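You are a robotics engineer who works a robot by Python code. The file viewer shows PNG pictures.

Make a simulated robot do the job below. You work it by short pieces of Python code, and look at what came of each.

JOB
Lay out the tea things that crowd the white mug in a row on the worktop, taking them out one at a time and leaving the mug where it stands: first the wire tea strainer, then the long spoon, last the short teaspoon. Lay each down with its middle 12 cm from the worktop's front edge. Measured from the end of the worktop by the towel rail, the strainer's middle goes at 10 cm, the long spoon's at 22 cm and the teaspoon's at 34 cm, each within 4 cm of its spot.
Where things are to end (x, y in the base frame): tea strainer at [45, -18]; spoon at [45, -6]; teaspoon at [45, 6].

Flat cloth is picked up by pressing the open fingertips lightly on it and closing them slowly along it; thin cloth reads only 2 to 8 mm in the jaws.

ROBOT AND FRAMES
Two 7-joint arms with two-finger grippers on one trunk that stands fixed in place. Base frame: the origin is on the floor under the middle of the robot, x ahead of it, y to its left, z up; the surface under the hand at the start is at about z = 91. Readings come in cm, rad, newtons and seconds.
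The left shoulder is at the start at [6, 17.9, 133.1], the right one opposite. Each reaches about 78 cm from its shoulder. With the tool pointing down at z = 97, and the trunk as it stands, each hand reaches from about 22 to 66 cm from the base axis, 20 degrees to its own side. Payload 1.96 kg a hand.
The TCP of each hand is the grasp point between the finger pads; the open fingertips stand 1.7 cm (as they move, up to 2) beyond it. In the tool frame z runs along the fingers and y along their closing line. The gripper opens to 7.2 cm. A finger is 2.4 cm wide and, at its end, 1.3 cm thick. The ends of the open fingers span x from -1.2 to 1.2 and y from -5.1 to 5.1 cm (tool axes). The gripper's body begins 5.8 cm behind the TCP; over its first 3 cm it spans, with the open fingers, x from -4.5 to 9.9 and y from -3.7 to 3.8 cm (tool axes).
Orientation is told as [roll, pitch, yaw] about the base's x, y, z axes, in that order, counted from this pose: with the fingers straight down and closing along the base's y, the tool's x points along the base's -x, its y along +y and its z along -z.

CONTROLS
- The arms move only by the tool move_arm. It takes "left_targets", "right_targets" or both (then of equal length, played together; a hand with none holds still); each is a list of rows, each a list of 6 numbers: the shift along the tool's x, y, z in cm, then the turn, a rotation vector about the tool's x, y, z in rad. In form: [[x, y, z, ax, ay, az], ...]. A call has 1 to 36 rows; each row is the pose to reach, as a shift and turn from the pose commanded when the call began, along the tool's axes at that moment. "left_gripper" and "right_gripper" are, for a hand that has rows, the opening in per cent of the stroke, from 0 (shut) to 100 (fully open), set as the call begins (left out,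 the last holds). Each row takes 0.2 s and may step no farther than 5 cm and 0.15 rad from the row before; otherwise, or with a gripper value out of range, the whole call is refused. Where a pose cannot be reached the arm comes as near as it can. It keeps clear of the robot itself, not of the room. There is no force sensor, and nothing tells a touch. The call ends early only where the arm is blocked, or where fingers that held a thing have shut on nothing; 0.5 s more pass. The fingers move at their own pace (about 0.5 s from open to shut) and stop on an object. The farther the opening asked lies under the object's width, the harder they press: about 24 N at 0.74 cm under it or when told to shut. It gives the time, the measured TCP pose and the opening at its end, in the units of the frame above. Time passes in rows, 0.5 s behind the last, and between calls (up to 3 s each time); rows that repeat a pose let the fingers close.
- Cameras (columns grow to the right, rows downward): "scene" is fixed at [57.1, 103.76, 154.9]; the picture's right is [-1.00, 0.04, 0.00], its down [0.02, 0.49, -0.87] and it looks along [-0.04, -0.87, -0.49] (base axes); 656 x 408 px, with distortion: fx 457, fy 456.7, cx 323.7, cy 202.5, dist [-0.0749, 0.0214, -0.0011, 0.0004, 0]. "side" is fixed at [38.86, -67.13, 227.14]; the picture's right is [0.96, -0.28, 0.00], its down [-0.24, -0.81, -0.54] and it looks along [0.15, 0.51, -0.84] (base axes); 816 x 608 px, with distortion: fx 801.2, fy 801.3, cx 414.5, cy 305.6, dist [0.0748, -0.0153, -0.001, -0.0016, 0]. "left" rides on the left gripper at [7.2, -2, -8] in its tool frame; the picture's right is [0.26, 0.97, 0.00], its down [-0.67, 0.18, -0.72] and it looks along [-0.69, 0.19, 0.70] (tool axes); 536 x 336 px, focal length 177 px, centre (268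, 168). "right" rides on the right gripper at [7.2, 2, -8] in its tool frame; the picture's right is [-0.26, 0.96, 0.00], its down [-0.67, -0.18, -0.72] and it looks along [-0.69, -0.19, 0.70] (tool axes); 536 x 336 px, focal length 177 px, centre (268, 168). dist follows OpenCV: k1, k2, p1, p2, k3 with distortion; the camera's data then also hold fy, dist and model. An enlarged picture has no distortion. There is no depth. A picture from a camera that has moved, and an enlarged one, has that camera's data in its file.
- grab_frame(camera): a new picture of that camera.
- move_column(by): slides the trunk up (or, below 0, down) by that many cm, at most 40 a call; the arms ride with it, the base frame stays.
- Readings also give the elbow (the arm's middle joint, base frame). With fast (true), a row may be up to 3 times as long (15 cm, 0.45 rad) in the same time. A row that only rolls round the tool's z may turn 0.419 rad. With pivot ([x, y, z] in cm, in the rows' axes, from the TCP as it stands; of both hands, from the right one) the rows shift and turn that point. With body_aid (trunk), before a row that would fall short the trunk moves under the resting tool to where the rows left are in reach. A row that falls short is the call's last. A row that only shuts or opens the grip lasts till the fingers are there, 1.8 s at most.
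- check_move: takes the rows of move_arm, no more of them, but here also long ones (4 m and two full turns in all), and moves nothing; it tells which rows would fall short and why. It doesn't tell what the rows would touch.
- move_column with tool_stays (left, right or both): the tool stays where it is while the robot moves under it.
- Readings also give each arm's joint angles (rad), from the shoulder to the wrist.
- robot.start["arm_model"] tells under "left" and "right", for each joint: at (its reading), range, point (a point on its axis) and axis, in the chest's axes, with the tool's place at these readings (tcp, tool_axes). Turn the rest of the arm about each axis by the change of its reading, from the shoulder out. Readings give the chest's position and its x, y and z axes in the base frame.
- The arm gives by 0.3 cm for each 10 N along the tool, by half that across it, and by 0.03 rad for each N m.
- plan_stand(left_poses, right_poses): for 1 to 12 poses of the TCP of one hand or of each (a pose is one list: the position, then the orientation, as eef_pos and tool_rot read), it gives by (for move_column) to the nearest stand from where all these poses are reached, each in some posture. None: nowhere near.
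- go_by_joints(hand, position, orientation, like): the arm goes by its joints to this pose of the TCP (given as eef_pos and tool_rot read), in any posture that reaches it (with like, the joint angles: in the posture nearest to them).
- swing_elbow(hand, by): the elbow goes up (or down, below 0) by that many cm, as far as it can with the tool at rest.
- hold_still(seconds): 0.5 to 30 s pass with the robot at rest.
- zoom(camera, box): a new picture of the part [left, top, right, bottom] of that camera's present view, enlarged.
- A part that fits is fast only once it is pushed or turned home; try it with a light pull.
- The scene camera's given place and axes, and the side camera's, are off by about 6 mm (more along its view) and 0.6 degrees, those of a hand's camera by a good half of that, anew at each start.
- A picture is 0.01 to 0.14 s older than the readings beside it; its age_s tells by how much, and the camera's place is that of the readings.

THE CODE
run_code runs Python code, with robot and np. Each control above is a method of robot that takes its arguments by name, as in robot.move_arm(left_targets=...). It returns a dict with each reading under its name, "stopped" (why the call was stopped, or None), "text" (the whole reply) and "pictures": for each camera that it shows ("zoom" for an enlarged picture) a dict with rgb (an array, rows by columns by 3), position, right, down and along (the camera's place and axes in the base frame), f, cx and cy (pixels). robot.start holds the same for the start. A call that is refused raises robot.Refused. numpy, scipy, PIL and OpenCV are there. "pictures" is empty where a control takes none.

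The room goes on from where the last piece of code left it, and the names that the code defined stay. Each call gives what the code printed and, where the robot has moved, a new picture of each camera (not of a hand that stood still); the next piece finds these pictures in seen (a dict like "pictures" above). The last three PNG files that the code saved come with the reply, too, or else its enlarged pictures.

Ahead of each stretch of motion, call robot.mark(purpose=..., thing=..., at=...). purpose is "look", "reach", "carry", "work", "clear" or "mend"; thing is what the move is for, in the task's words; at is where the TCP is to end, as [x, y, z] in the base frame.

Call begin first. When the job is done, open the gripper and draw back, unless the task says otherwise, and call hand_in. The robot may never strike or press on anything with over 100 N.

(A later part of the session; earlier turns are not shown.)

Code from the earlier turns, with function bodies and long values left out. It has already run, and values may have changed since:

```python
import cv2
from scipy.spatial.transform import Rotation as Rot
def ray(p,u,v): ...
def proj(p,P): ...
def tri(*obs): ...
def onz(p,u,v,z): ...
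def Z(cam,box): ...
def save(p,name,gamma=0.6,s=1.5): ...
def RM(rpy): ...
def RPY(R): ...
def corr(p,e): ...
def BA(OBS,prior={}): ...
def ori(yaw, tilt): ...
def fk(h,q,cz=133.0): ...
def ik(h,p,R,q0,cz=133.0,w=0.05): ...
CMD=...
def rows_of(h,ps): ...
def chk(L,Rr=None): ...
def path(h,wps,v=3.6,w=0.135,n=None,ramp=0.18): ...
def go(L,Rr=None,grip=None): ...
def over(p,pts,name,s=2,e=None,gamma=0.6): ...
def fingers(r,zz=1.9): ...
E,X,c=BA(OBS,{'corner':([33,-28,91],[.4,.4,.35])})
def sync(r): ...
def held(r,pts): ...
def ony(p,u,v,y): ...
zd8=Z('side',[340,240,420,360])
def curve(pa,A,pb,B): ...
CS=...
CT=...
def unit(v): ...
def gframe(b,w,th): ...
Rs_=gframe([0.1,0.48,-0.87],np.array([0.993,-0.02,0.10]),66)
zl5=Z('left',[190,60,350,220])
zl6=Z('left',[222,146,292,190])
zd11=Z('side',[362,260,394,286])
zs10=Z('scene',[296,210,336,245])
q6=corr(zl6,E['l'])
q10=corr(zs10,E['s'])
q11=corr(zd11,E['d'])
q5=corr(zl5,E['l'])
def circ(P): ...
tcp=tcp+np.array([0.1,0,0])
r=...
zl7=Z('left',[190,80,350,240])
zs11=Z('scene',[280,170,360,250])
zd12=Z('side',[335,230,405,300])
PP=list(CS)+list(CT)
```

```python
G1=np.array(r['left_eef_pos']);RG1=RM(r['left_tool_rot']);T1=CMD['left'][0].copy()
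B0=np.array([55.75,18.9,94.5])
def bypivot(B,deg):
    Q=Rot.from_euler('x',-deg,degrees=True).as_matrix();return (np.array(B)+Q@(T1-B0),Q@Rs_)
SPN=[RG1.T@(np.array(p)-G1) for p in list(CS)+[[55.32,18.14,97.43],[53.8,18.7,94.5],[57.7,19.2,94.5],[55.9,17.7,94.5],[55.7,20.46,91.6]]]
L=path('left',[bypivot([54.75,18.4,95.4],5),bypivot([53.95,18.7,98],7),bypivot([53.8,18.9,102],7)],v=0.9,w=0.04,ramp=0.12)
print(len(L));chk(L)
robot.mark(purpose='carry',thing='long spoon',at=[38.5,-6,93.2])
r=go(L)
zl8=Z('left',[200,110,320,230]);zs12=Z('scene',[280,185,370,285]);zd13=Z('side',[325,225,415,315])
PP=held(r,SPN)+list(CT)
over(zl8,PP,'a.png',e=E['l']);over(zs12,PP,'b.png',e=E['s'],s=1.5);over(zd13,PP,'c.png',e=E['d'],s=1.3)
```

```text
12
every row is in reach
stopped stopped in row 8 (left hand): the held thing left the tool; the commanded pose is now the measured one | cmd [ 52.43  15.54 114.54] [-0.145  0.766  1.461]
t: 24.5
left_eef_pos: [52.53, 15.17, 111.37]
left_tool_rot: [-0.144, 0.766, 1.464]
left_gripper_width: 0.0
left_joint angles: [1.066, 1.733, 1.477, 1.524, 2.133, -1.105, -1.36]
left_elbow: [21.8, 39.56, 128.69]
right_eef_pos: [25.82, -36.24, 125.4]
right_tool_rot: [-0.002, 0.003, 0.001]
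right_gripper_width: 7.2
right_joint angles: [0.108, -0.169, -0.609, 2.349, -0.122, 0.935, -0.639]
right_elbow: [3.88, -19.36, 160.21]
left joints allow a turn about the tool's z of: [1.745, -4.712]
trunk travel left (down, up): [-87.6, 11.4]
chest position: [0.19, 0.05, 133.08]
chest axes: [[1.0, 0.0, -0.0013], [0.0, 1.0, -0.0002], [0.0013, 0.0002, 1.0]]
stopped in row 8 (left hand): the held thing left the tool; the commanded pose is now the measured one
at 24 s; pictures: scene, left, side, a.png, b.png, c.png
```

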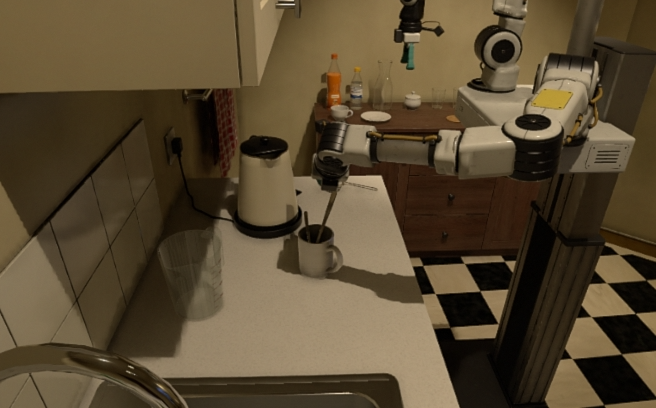

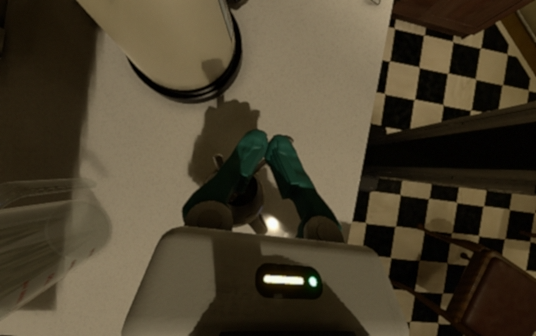

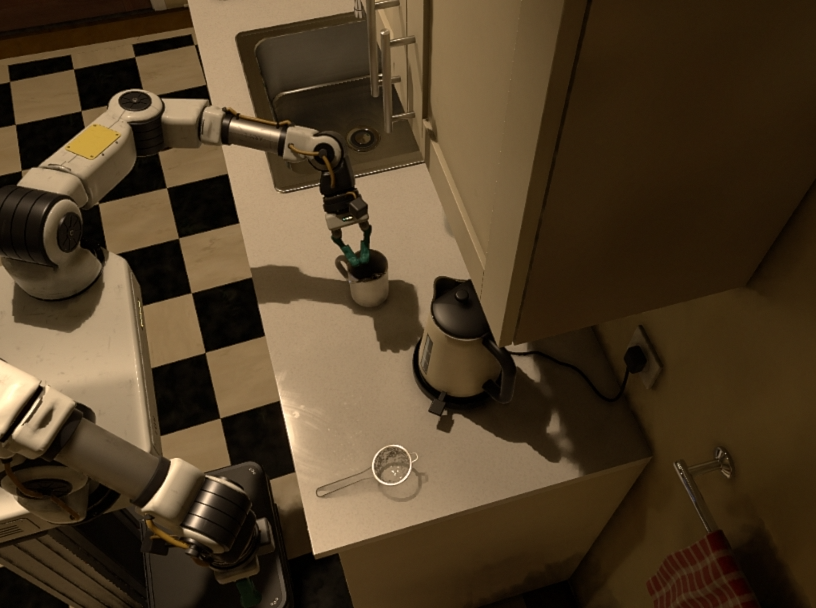

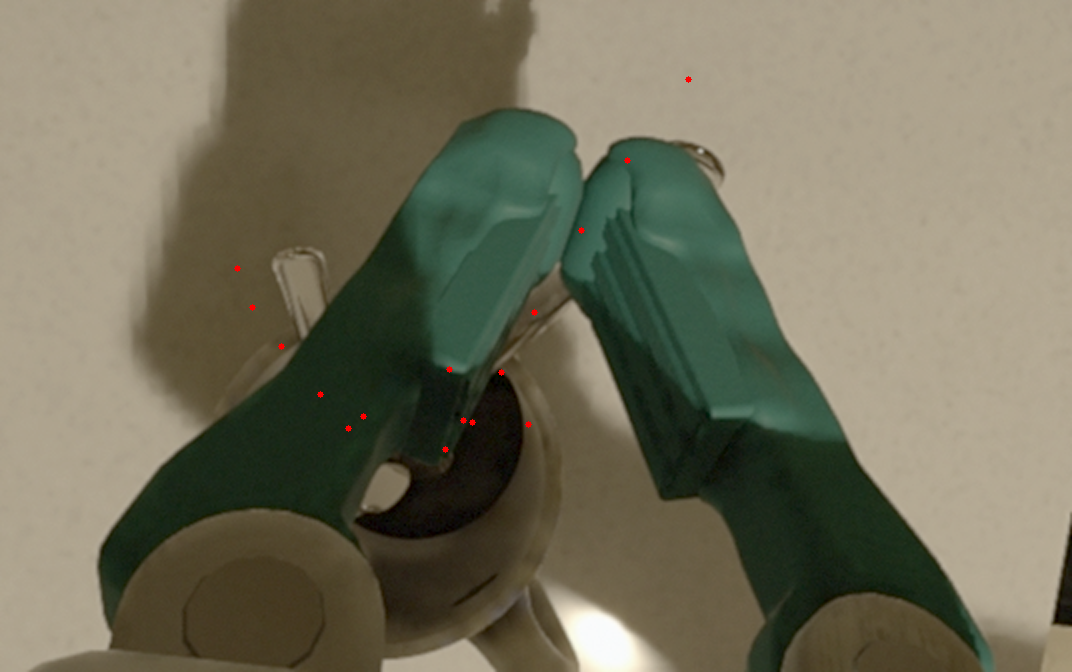

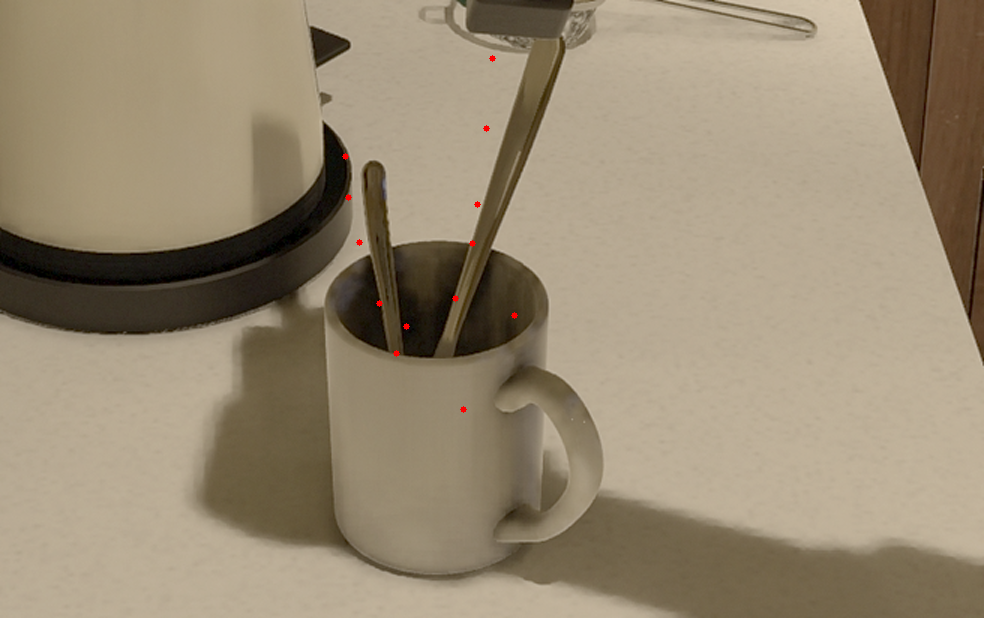

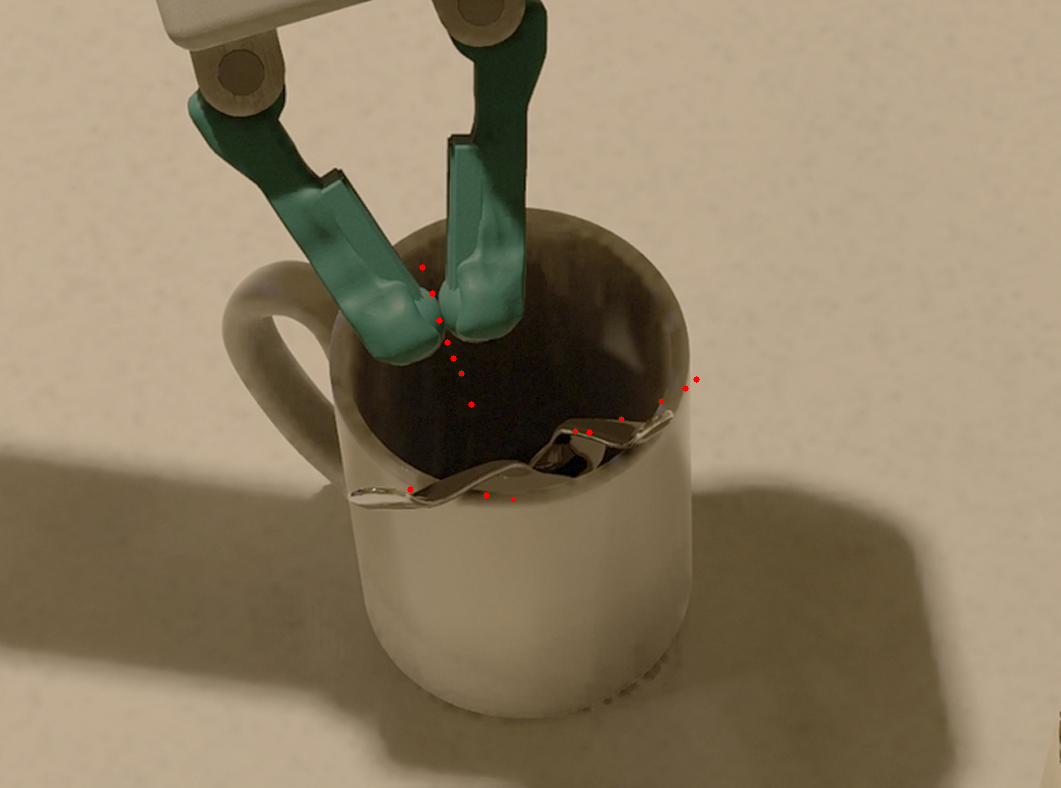

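```python
CMD['left']=(np.array(r['left_eef_pos'],float),RM(r['left_tool_rot']))
now_s=robot.grab_frame(camera='scene')['pictures']['scene'];now_r=robot.grab_frame(camera='right')['pictures']['right']
zd14=Z('side',[340,240,420,360]);zs13=Z('scene',[280,175,360,250]);zr4=Z('right',[456,85,536,175])
a=np.dstack([zd8['rgb'][...,0],zd14['rgb'][...,0],zd14['rgb'][...,0]]);save(a[:400,100:550],'a.png',s=2.2)
save(zs13,'b.png',s=2);save(zr4,'c.png',s=2)
```

```text
at 24 s; pictures: a.png, b.png, c.png
```

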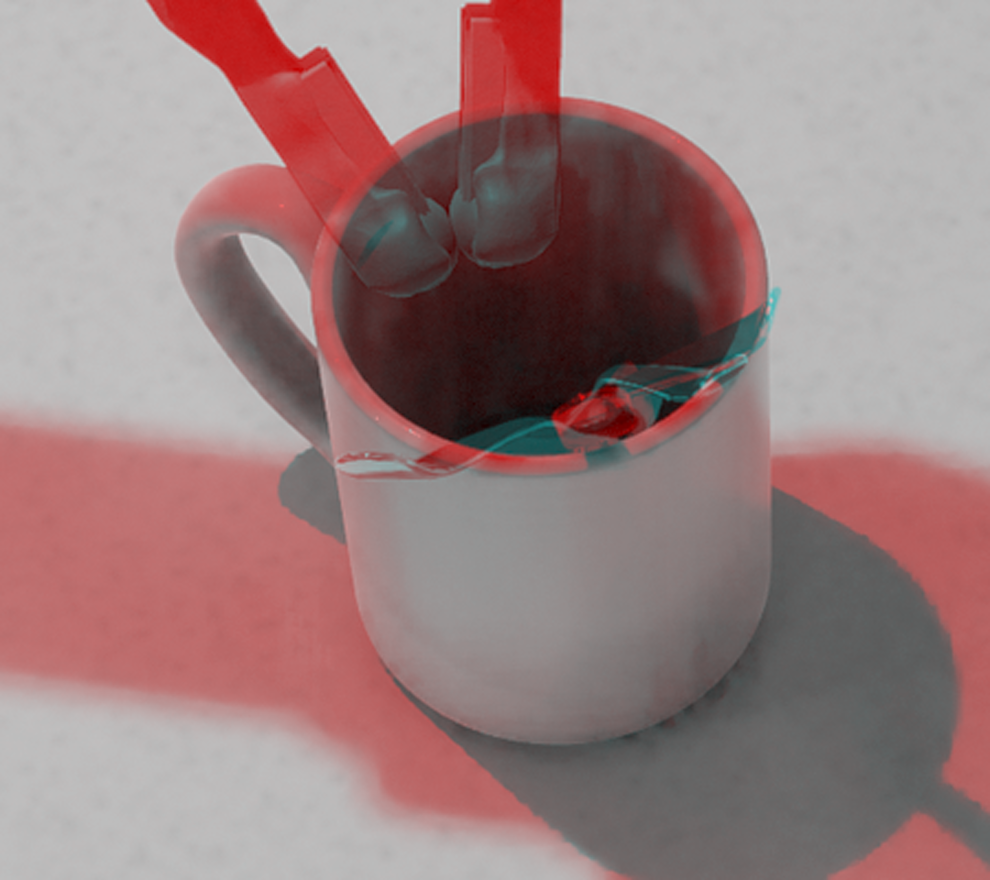

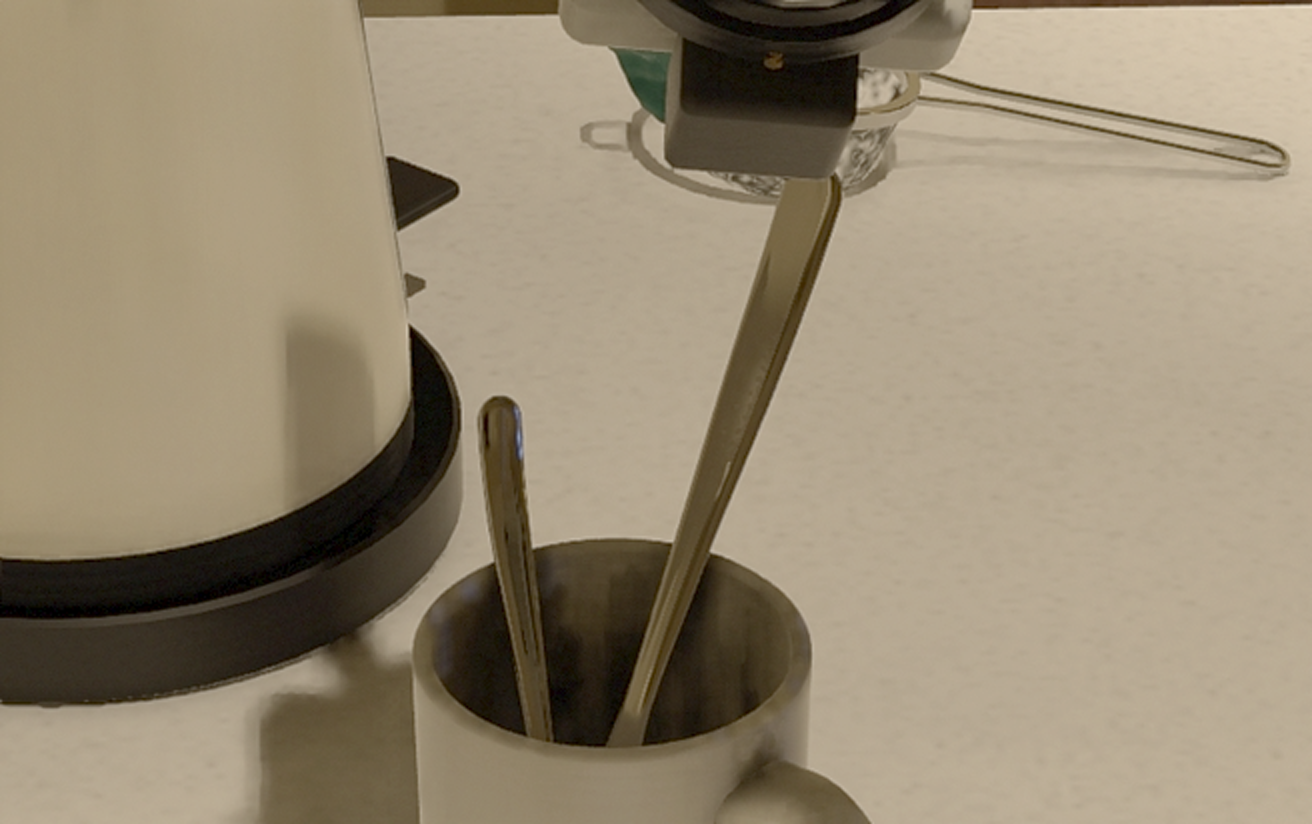

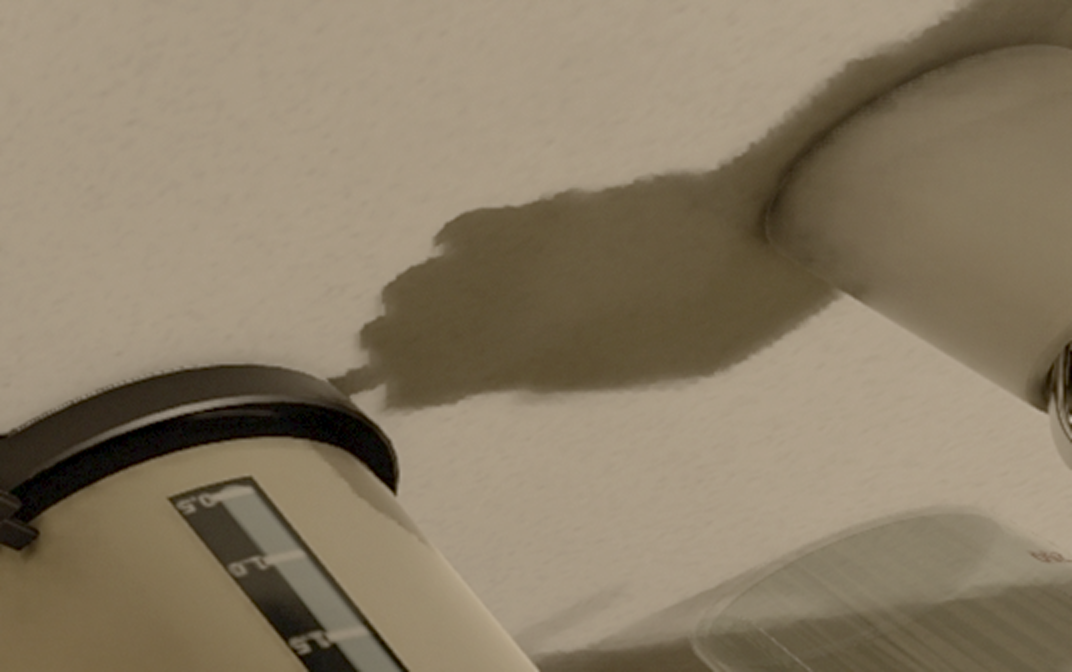

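```python
def edges(a): 
    g=cv2.GaussianBlur(np.log(a.astype(np.float32).mean(2)+5),(0,0),1);return np.hypot(cv2.Sobel(g,cv2.CV_32F,1,0),cv2.Sobel(g,cv2.CV_32F,0,1))
e0=edges(zd8['rgb']);e1=edges(zd14['rgb'])
for (x0,y0,x1,y1) in[(175,70,245,150),(300,315,400,345),(330,35,455,110)]:
    m=cv2.matchTemplate(e1[y0-8:y1+8,x0-8:x1+8],e0[y0:y1,x0:x1],cv2.TM_CCOEFF_NORMED);print(np.array(cv2.minMaxLoc(m)[3])-8,'px; px/cm',zd8['f']/155)
zd15=Z('side',[340,246,396,290]);save(zd15,'a.png',gamma=0.5,s=1.5)
zl9=Z('left',[225,120,315,195]);save(zl9,'b.png',gamma=0.45,s=2)
zr5=Z('right',[315,105,385,195]);save(zr5,'c.png',gamma=0.45,s=2)
```

```text
[0 0] px; px/cm 26.11483870967742
[1 0] px; px/cm 26.11483870967742
[ 6 -7] px; px/cm 26.11483870967742
at 24 s; pictures: a.png, b.png, c.png
```

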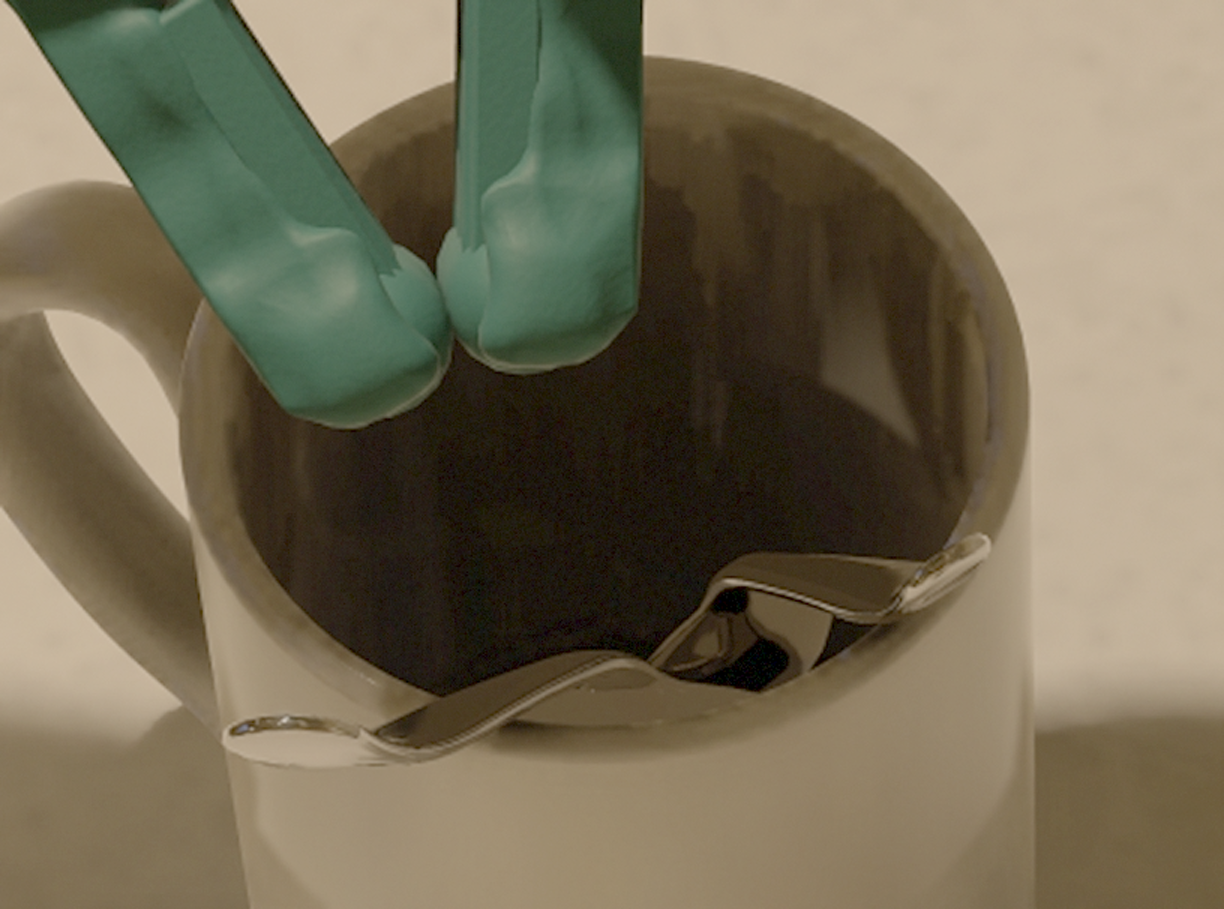

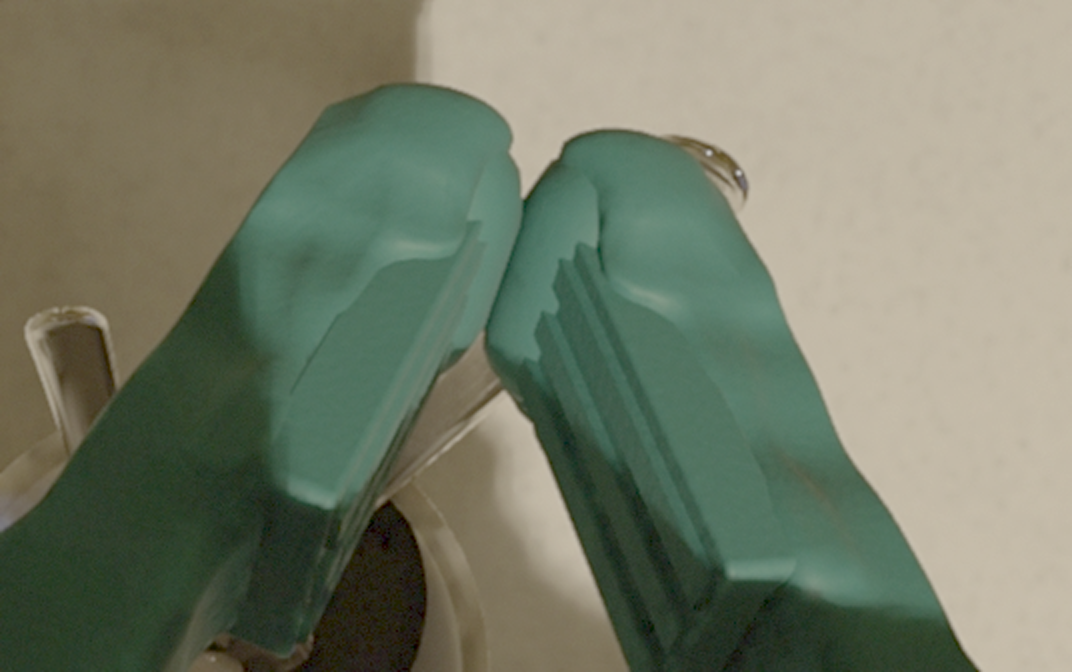

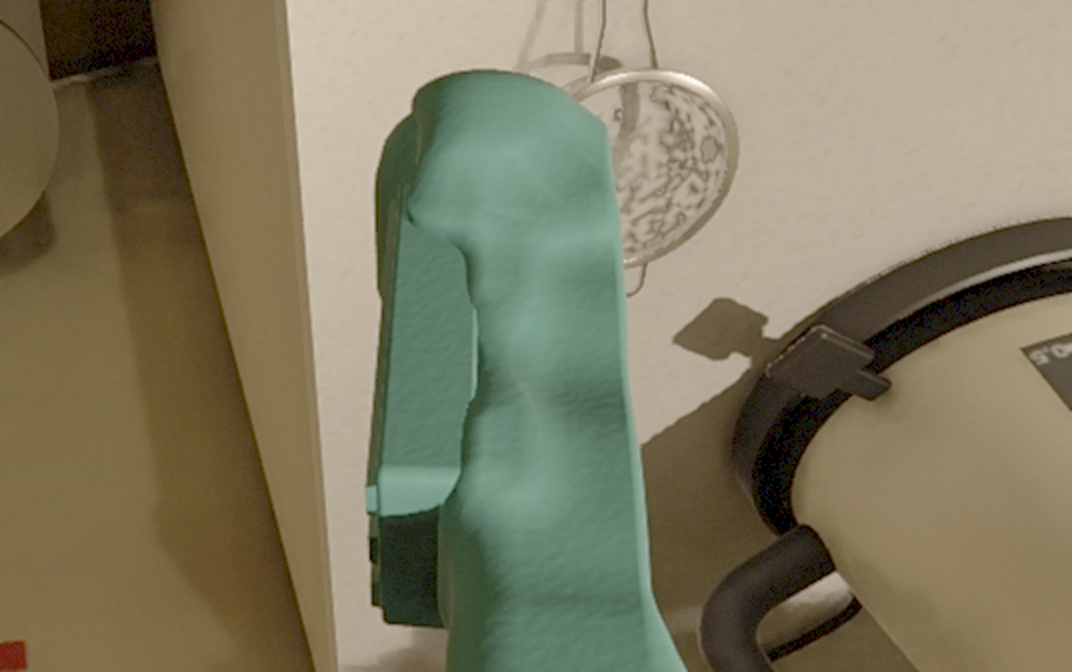

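```python
q13=corr(zs13,E['s']);q15=corr(zd15,E['d']);q9=corr(zl9,E['l']);q8=corr(zl8,E['l'])
print('tip',tri((q9,695/2,150/2),(q15,290/1.5,720/1.5)))
pc=tri((q9,505/2,270/2),(q15,441/1.5,290/1.5));print('ridge',pc,RM(r['left_tool_rot']).T@(pc[0]-r['left_eef_pos']))
CS2=curve(q13,np.array([(808,190),(795,240),(780,290),(758,355),(735,420),(690,550),(655,660),(625,740)])/2,q15,np.array([(285,715),(295,735),(315,752),(350,755),(400,742),(480,703),(570,662),(610,657),(640,668)])/1.5)
def wdir(p,a,b_,bdir):
    n=np.cross(ray(p,*a)[1],ray(p,*b_)[1]);w=unit(np.cross(n,bdir));return w*np.sign(w@(ray(p,*b_)[1]-ray(p,*a)[1]))
b2=unit(CS2[5]-CS2[1]);print('b',b2,'w',wdir(q15,(225/1.5,738/1.5),(365/1.5,735/1.5),unit(CS2[2]-CS2[0])))
print('old w',wdir(q11,(316/1.2,450/1.2),(445/1.2,412/1.2),unit(CS[2]-CS[0])))
print('tea tip',tri((q13,499/2,397/2),(q15,950/1.5,558/1.5),(q9,67/2,309/2)))
```

```text
tip (array([ 50.56,  12.85, 107.36]), [0.14, 0.14])
ridge (array([ 52.47,  14.6 , 110.72]), [0.05, 0.05]) [-0.0375559   0.1231543   0.85698458]
[ 50.56  12.94 106.85] [0.0, 0.0]
[ 50.84  13.4  105.94] [0.0, 0.0]
[ 51.17  13.92 105.07] [0.0, 0.0]
[ 51.65  14.66 103.97] [0.0, 0.0]
[ 52.15  15.46 102.91] [0.0, 0.0]
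[ 53.13  17.05 100.8 ] [0.0, 0.0]
[53.89 18.36 99.01] [0.0, 0.0]
[54.53 19.16 97.62] [0.0, 0.0]
b [ 0.3414254   0.54419332 -0.76634348] w [ 0.93131687 -0.33931301  0.13234637]
old w [ 0.99356738 -0.01553545  0.11217182]
tea tip (array([ 56.97,  15.42, 103.57]), [0.04, 0.05, 0.08])
at 24 s; pictures: none, as the robot has not moved
```

```python
def go(L,Rr=None,grip=None):
    kw={'left_targets':rows_of('left',L)}
    if grip is not None: kw['left_gripper']=grip
    r=robot.move_arm(**kw)
    CMD['left']=(np.array(L[-1][0],float),L[-1][1]) if r['stopped'] is None else (np.array(r['left_eef_pos'],float),RM(r['left_tool_rot']))
    print('stopped',r['stopped'],'| cmd',CMD['left'][0].round(2),RPY(CMD['left'][1]).round(3),'| meas',r['left_eef_pos'],r['left_tool_rot'],'w',r['left_gripper_width'],'q',r['left_joint angles'],'t',r['t'])
    return r
b2=unit([0.345,0.555,-0.755])
Rs2=gframe(b2,np.array([0.931,-0.339,0.132]),84);gp2=np.array([51.83,14.95,103.6])
tcp2=gp2-Rs2@np.array([0,0.12,0.08]);print(tcp2,RPY(Rs2))
L=path('left',[(tcp2-3.0*Rs2[:,2]+0.5*Rs2[:,0],Rs2),(tcp2,Rs2)],v=1.3,w=0.08);print(len(L));chk(L)
robot.mark(purpose='mend',thing='long spoon',at=[round(float(x),1) for x in tcp2])
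r=go(L,grip=42)
zl10=Z('left',[200,100,340,240]);zs14=Z('scene',[285,175,365,255]);zd16=Z('side',[335,245,400,300])
PP=list(CS2)
over(zl10,PP,'a.png',e=E['l'],gamma=0.5);over(zs14,PP,'b.png',e=E['s'],s=1.5);over(zd16,PP,'c.png',e=E['d'],s=1.5,gamma=0.5)
```

```text
[ 51.95212627  14.96209356 103.67575567] [-0.21798523  0.75537972  1.04917848]
9
every row is in reach
stopped None | cmd [ 51.95  14.96 103.68] [-0.218  0.755  1.049] | meas [52.01, 14.97, 103.6] [-0.215, 0.755, 1.046] w 2.99 q [0.88, 1.874, 1.452, 1.194, 2.128, -1.316, -1.848] t 26.6
at 27 s; pictures: scene, left, side, a.png, b.png, c.png
```

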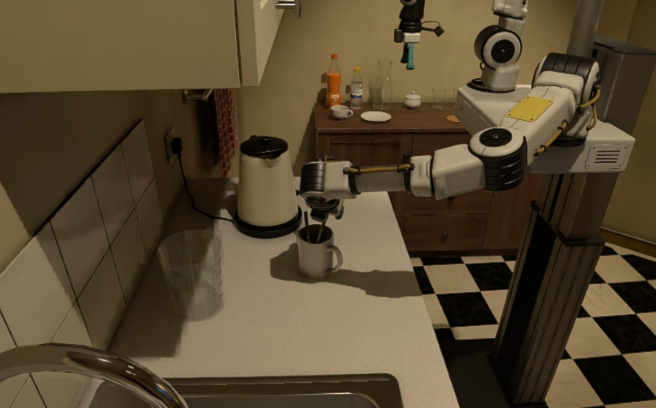

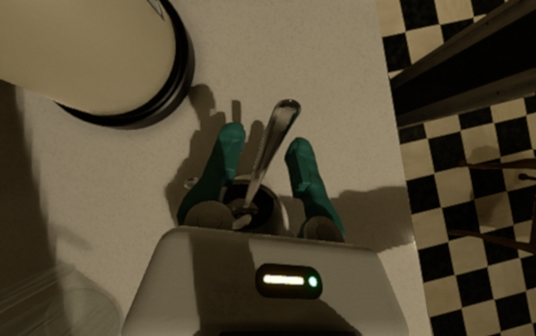

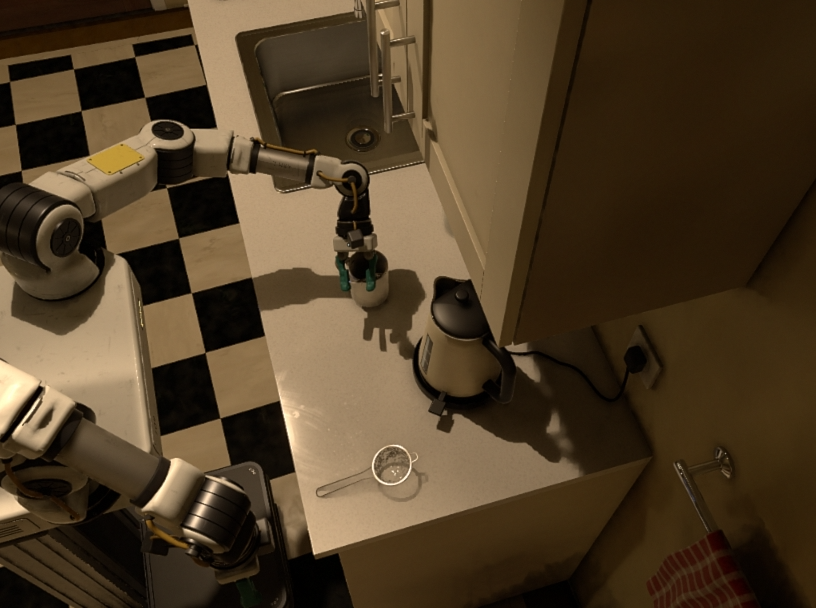

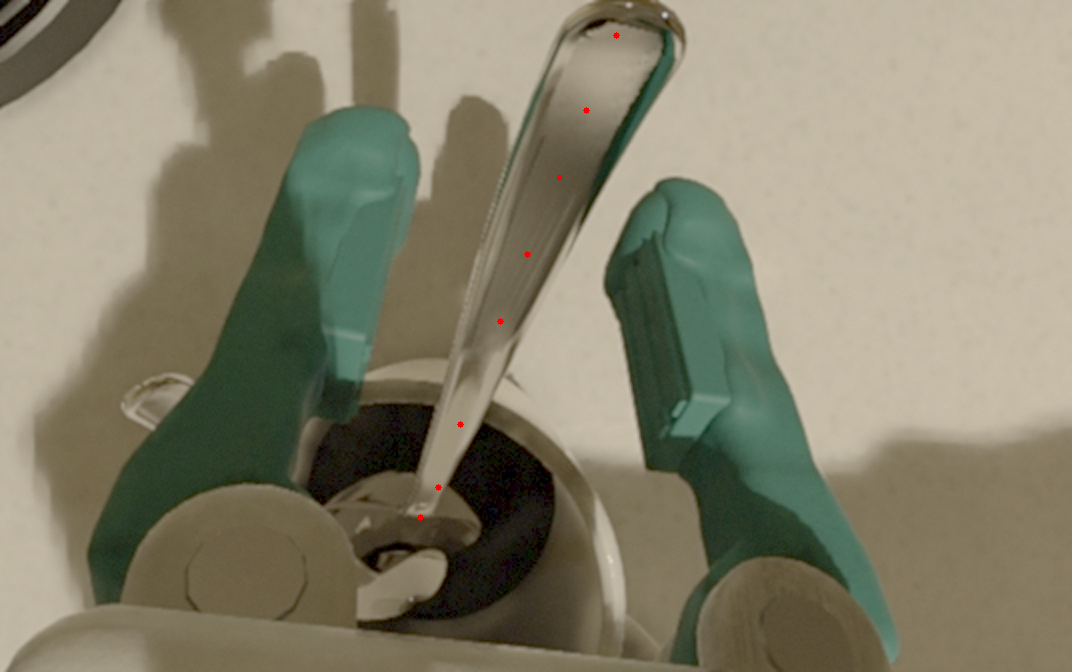

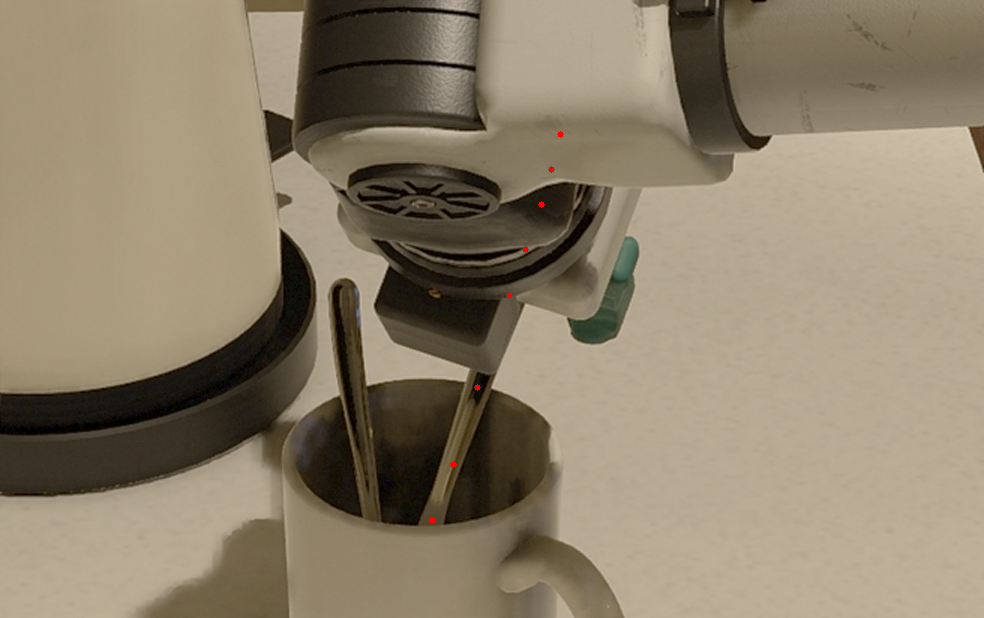

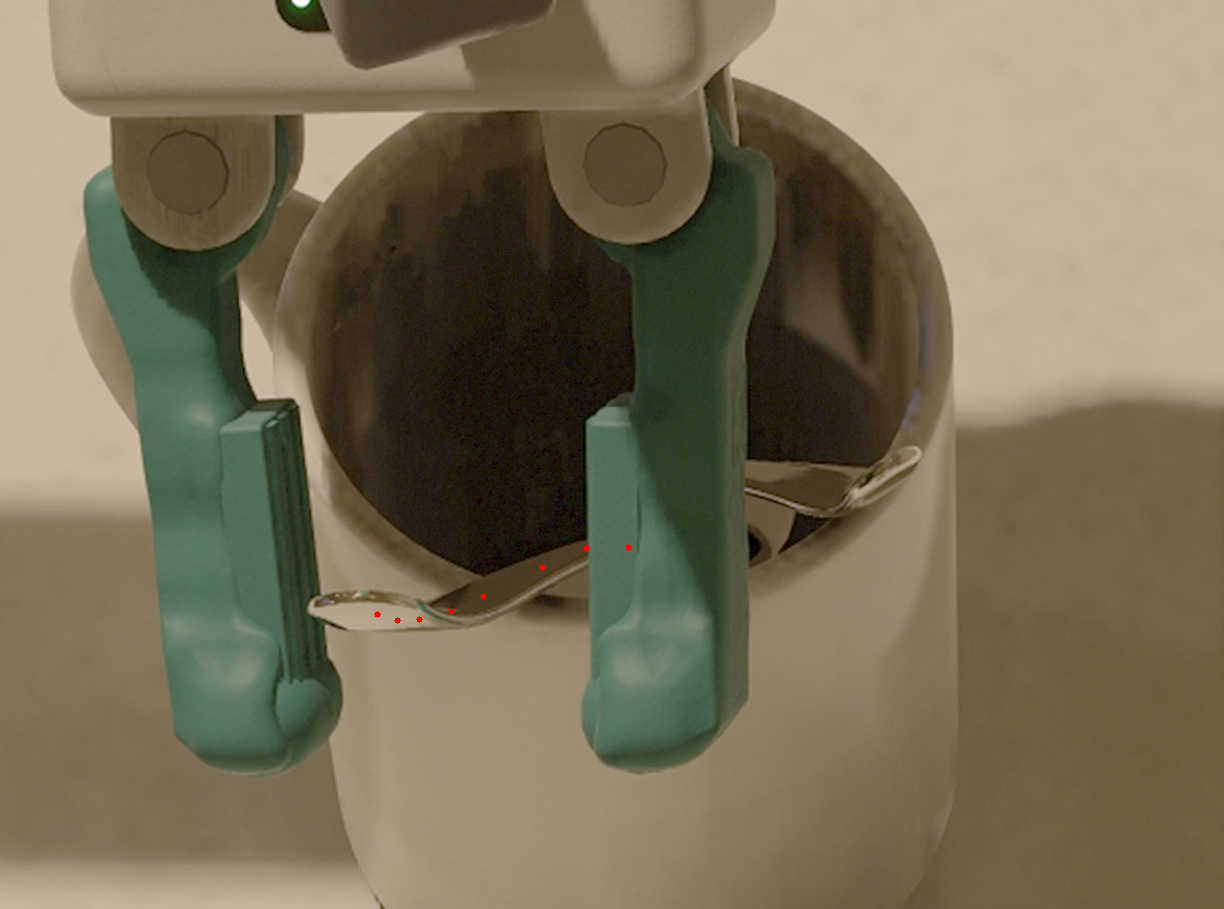

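```python
zl11=Z('left',[215,180,285,228]);save(zl11,'a.png',gamma=0.45,s=2)
r=go([(tcp2-0.28*Rs2[:,2],Rs2)],grip=0)
zl12=Z('left',[200,90,340,230]);zd17=Z('side',[335,245,400,300])
over(zl12,PP,'b.png',e=E['l'],gamma=0.5);over(zd17,PP,'c.png',e=E['d'],s=1.5,gamma=0.5)
```

```text
stopped None | cmd [ 51.99  15.15 103.87] [-0.218  0.755  1.049] | meas [51.96, 15.14, 103.98] [-0.216, 0.754, 1.047] w 0.46 q [0.885, 1.869, 1.454, 1.199, 2.129, -1.319, -1.847] t 27.6
at 28 s; pictures: scene, left, side, a.png, b.png, c.png
```

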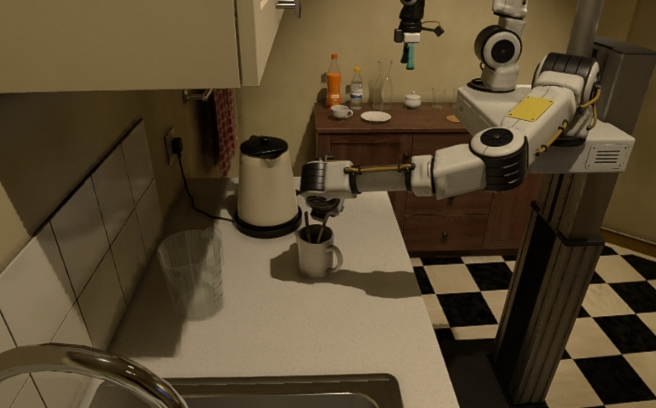

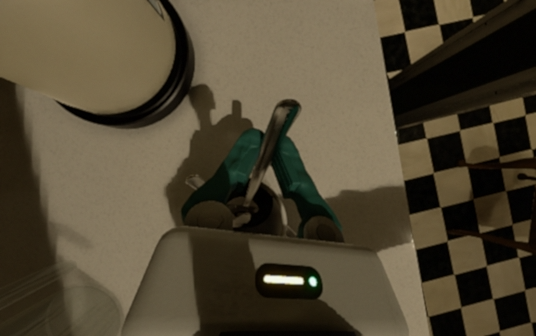

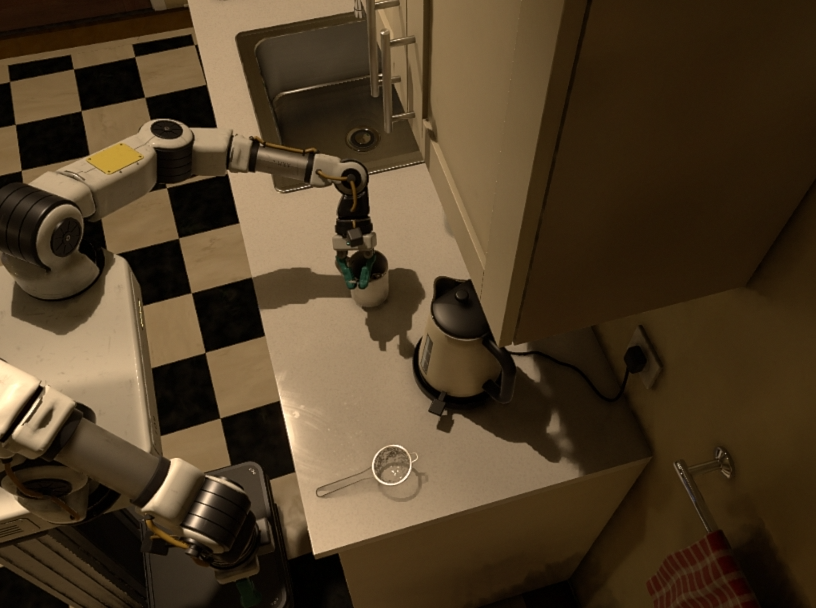

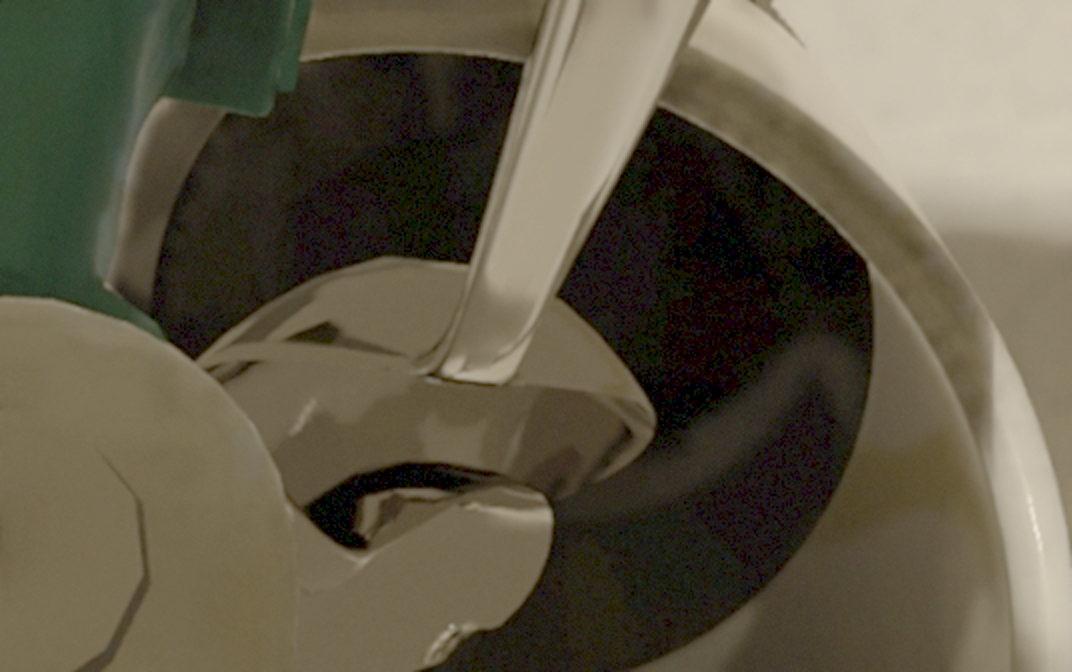

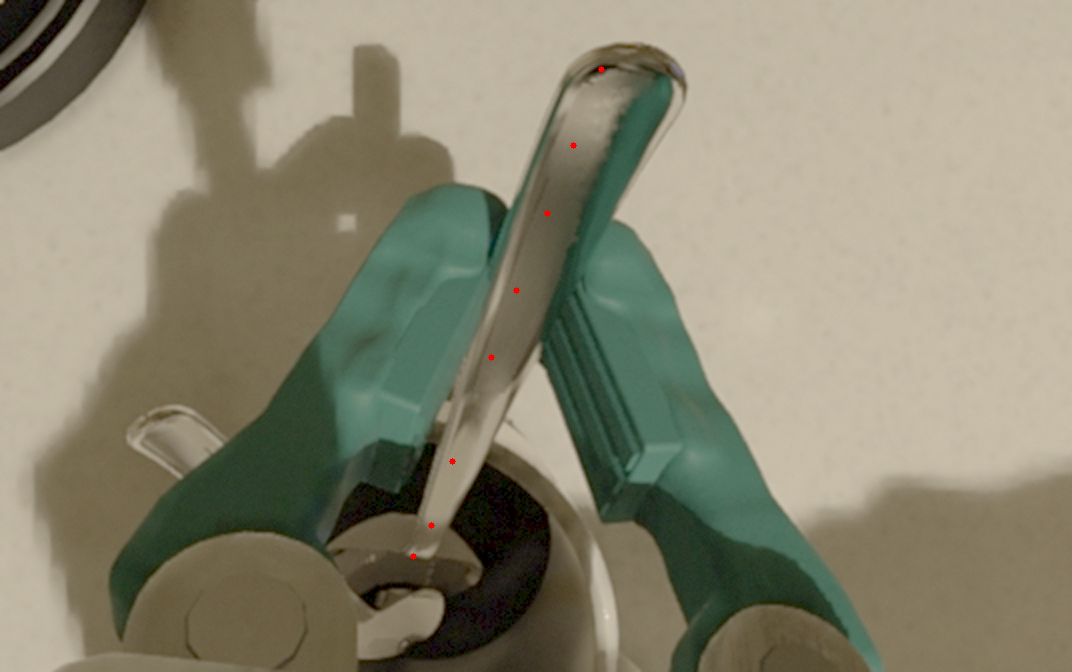

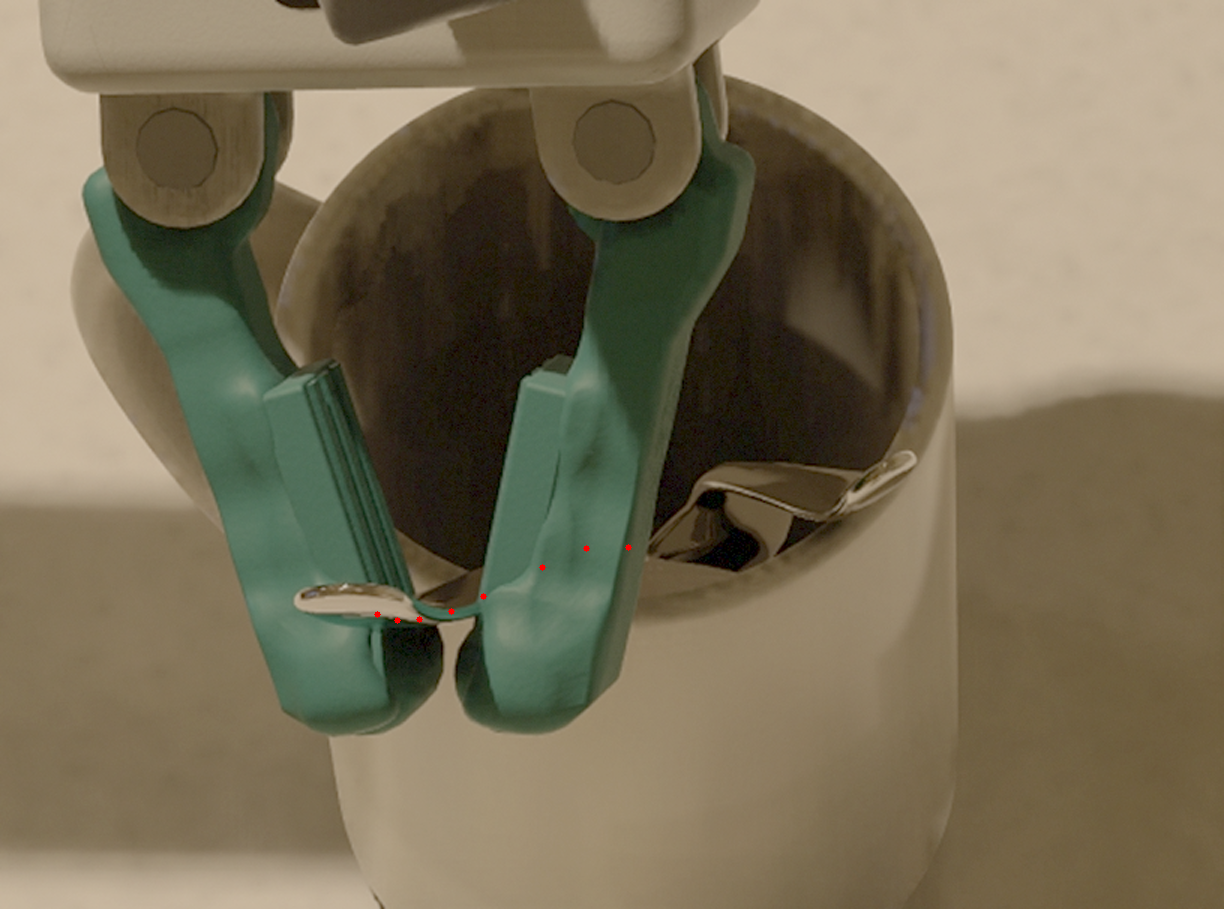

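```python
q=corr(zl11,E['l']);q17=corr(zd17,E['d'])
for n,u,v,zz in[('neck',470,378,(96.8,97.2)),('edge-',655,425,(94.3,)),('edge+',190,368,(94.5,)),('back',420,258,(93.9,)),('tip',420,545,(91.6,)),('tea neck',310,545,(95.3,)),('tea e1',552,500,(93.3,)),('tea tip',400,672,(91.6,))]:
    print(n,[onz(q,u/2,v/2,z) for z in zz])
CT2=curve(q13,np.array([(499,400),(503,470),(515,560),(528,650),(540,738)])/2,q15,np.array([(960,550),(940,570),(900,590),(850,588),(780,570),(730,570),(715,590)])/1.5)
print('tea from zl8',[onz(q8,u/2,v/2,z) for u,v,z in[(408,470,93.3),(370,512,91.6)]])
print([onz(q15,u/1.5,v/1.5,z) for u,v,z in[(830,625,94),(720,590,95.5),(755,690,94.5)]])
```

```text
neck [array([54.68, 19.27, 96.8 ]), array([54.62, 19.18, 97.2 ])]
edge- [array([53.59, 20.5 , 94.3 ])]
edge+ [array([57.24, 19.25, 94.5 ])]
back [array([55.3 , 18.82, 93.9 ])]
tip [array([56.17, 21.87, 91.6 ])]
tea neck [array([56.38, 20.66, 95.3 ])]
tea e1 [array([54.67, 21.23, 93.3 ])]
tea tip [array([56.58, 23.02, 91.6 ])]
[ 56.95  15.49 103.5 ] [0.0, 0.0]
[ 56.9   16.19 102.27] [0.0, 0.0]
[ 56.69  17.18 100.73] [0.0, 0.0]
[56.46 18.32 99.29] [0.0, 0.0]
[56.25 19.49 97.94] [0.0, 0.0]
tea from zl8 [array([54.89, 21.01, 93.3 ]), array([55.9, 22.8, 91.6])]
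[array([57.01, 21.41, 94.  ]), array([55.9 , 21.11, 95.5 ]), array([56.05, 20.55, 94.5 ])]
at 28 s; pictures: none, as the robot has not moved
```

```python
G2=np.array(r['left_eef_pos']);RG2=RM(r['left_tool_rot']);T2=CMD['left'][0].copy()
SPN=[RG2.T@(np.array(p)-G2) for p in [[50.5,12.8,107.3]]+list(CS2)+[[54.68,19.27,96.9],[53.6,20.5,94.3],[57.24,19.25,94.5],[55.3,18.82,93.9],[56.1,21.8,91.6]]]
print(np.round(SPN,2))
L=path('left',[(T2+[-0.85,-0.65,1.3],Rs2),(T2+[-1.7,-0.95,3.1],Rs2),(T2+[-1.8,-0.8,8],Rs2)],v=1.0,ramp=0.12)
print(len(L));chk(L)
robot.mark(purpose='carry',thing='long spoon',at=[39.7,-6,93.1])
r=go(L)
zl13=Z('left',[200,90,340,230]);zs15=Z('scene',[280,185,370,285]);zd18=Z('side',[325,225,405,305])
PP=held(r,SPN)+list(CT2)
over(zl13,PP,'a.png',e=E['l']);over(zs15,PP,'b.png',e=E['s'],s=1.5);over(zd18,PP,'c.png',e=E['d'],s=1.3)
```

```text
[[  4.28  -0.02  -0.54]
 [  3.86   0.04  -0.33]
 [  2.85   0.09  -0.03]
 [  1.8    0.11   0.18]
 [  0.41   0.11   0.38]
 [ -1.     0.11   0.51]
 [ -3.81   0.11   0.78]
 [ -6.14   0.17   1.04]
 [ -7.83   0.08   1.39]
 [ -8.45   0.1    1.8 ]
 [-10.61   1.94   2.97]
 [-11.01  -1.89   3.14]
 [-10.44  -0.16   4.15]
 [-14.19   0.54   3.63]]
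10
every row is in reach
stopped None | cmd [ 50.19  14.35 111.87] [-0.218  0.755  1.049] | meas [50.05, 14.44, 111.77] [-0.216, 0.754, 1.047] w 0.46 q [0.991, 1.749, 1.518, 1.445, 2.175, -1.344, -1.667] t 30.0
at 30 s; pictures: scene, left, side, a.png, b.png, c.png
```

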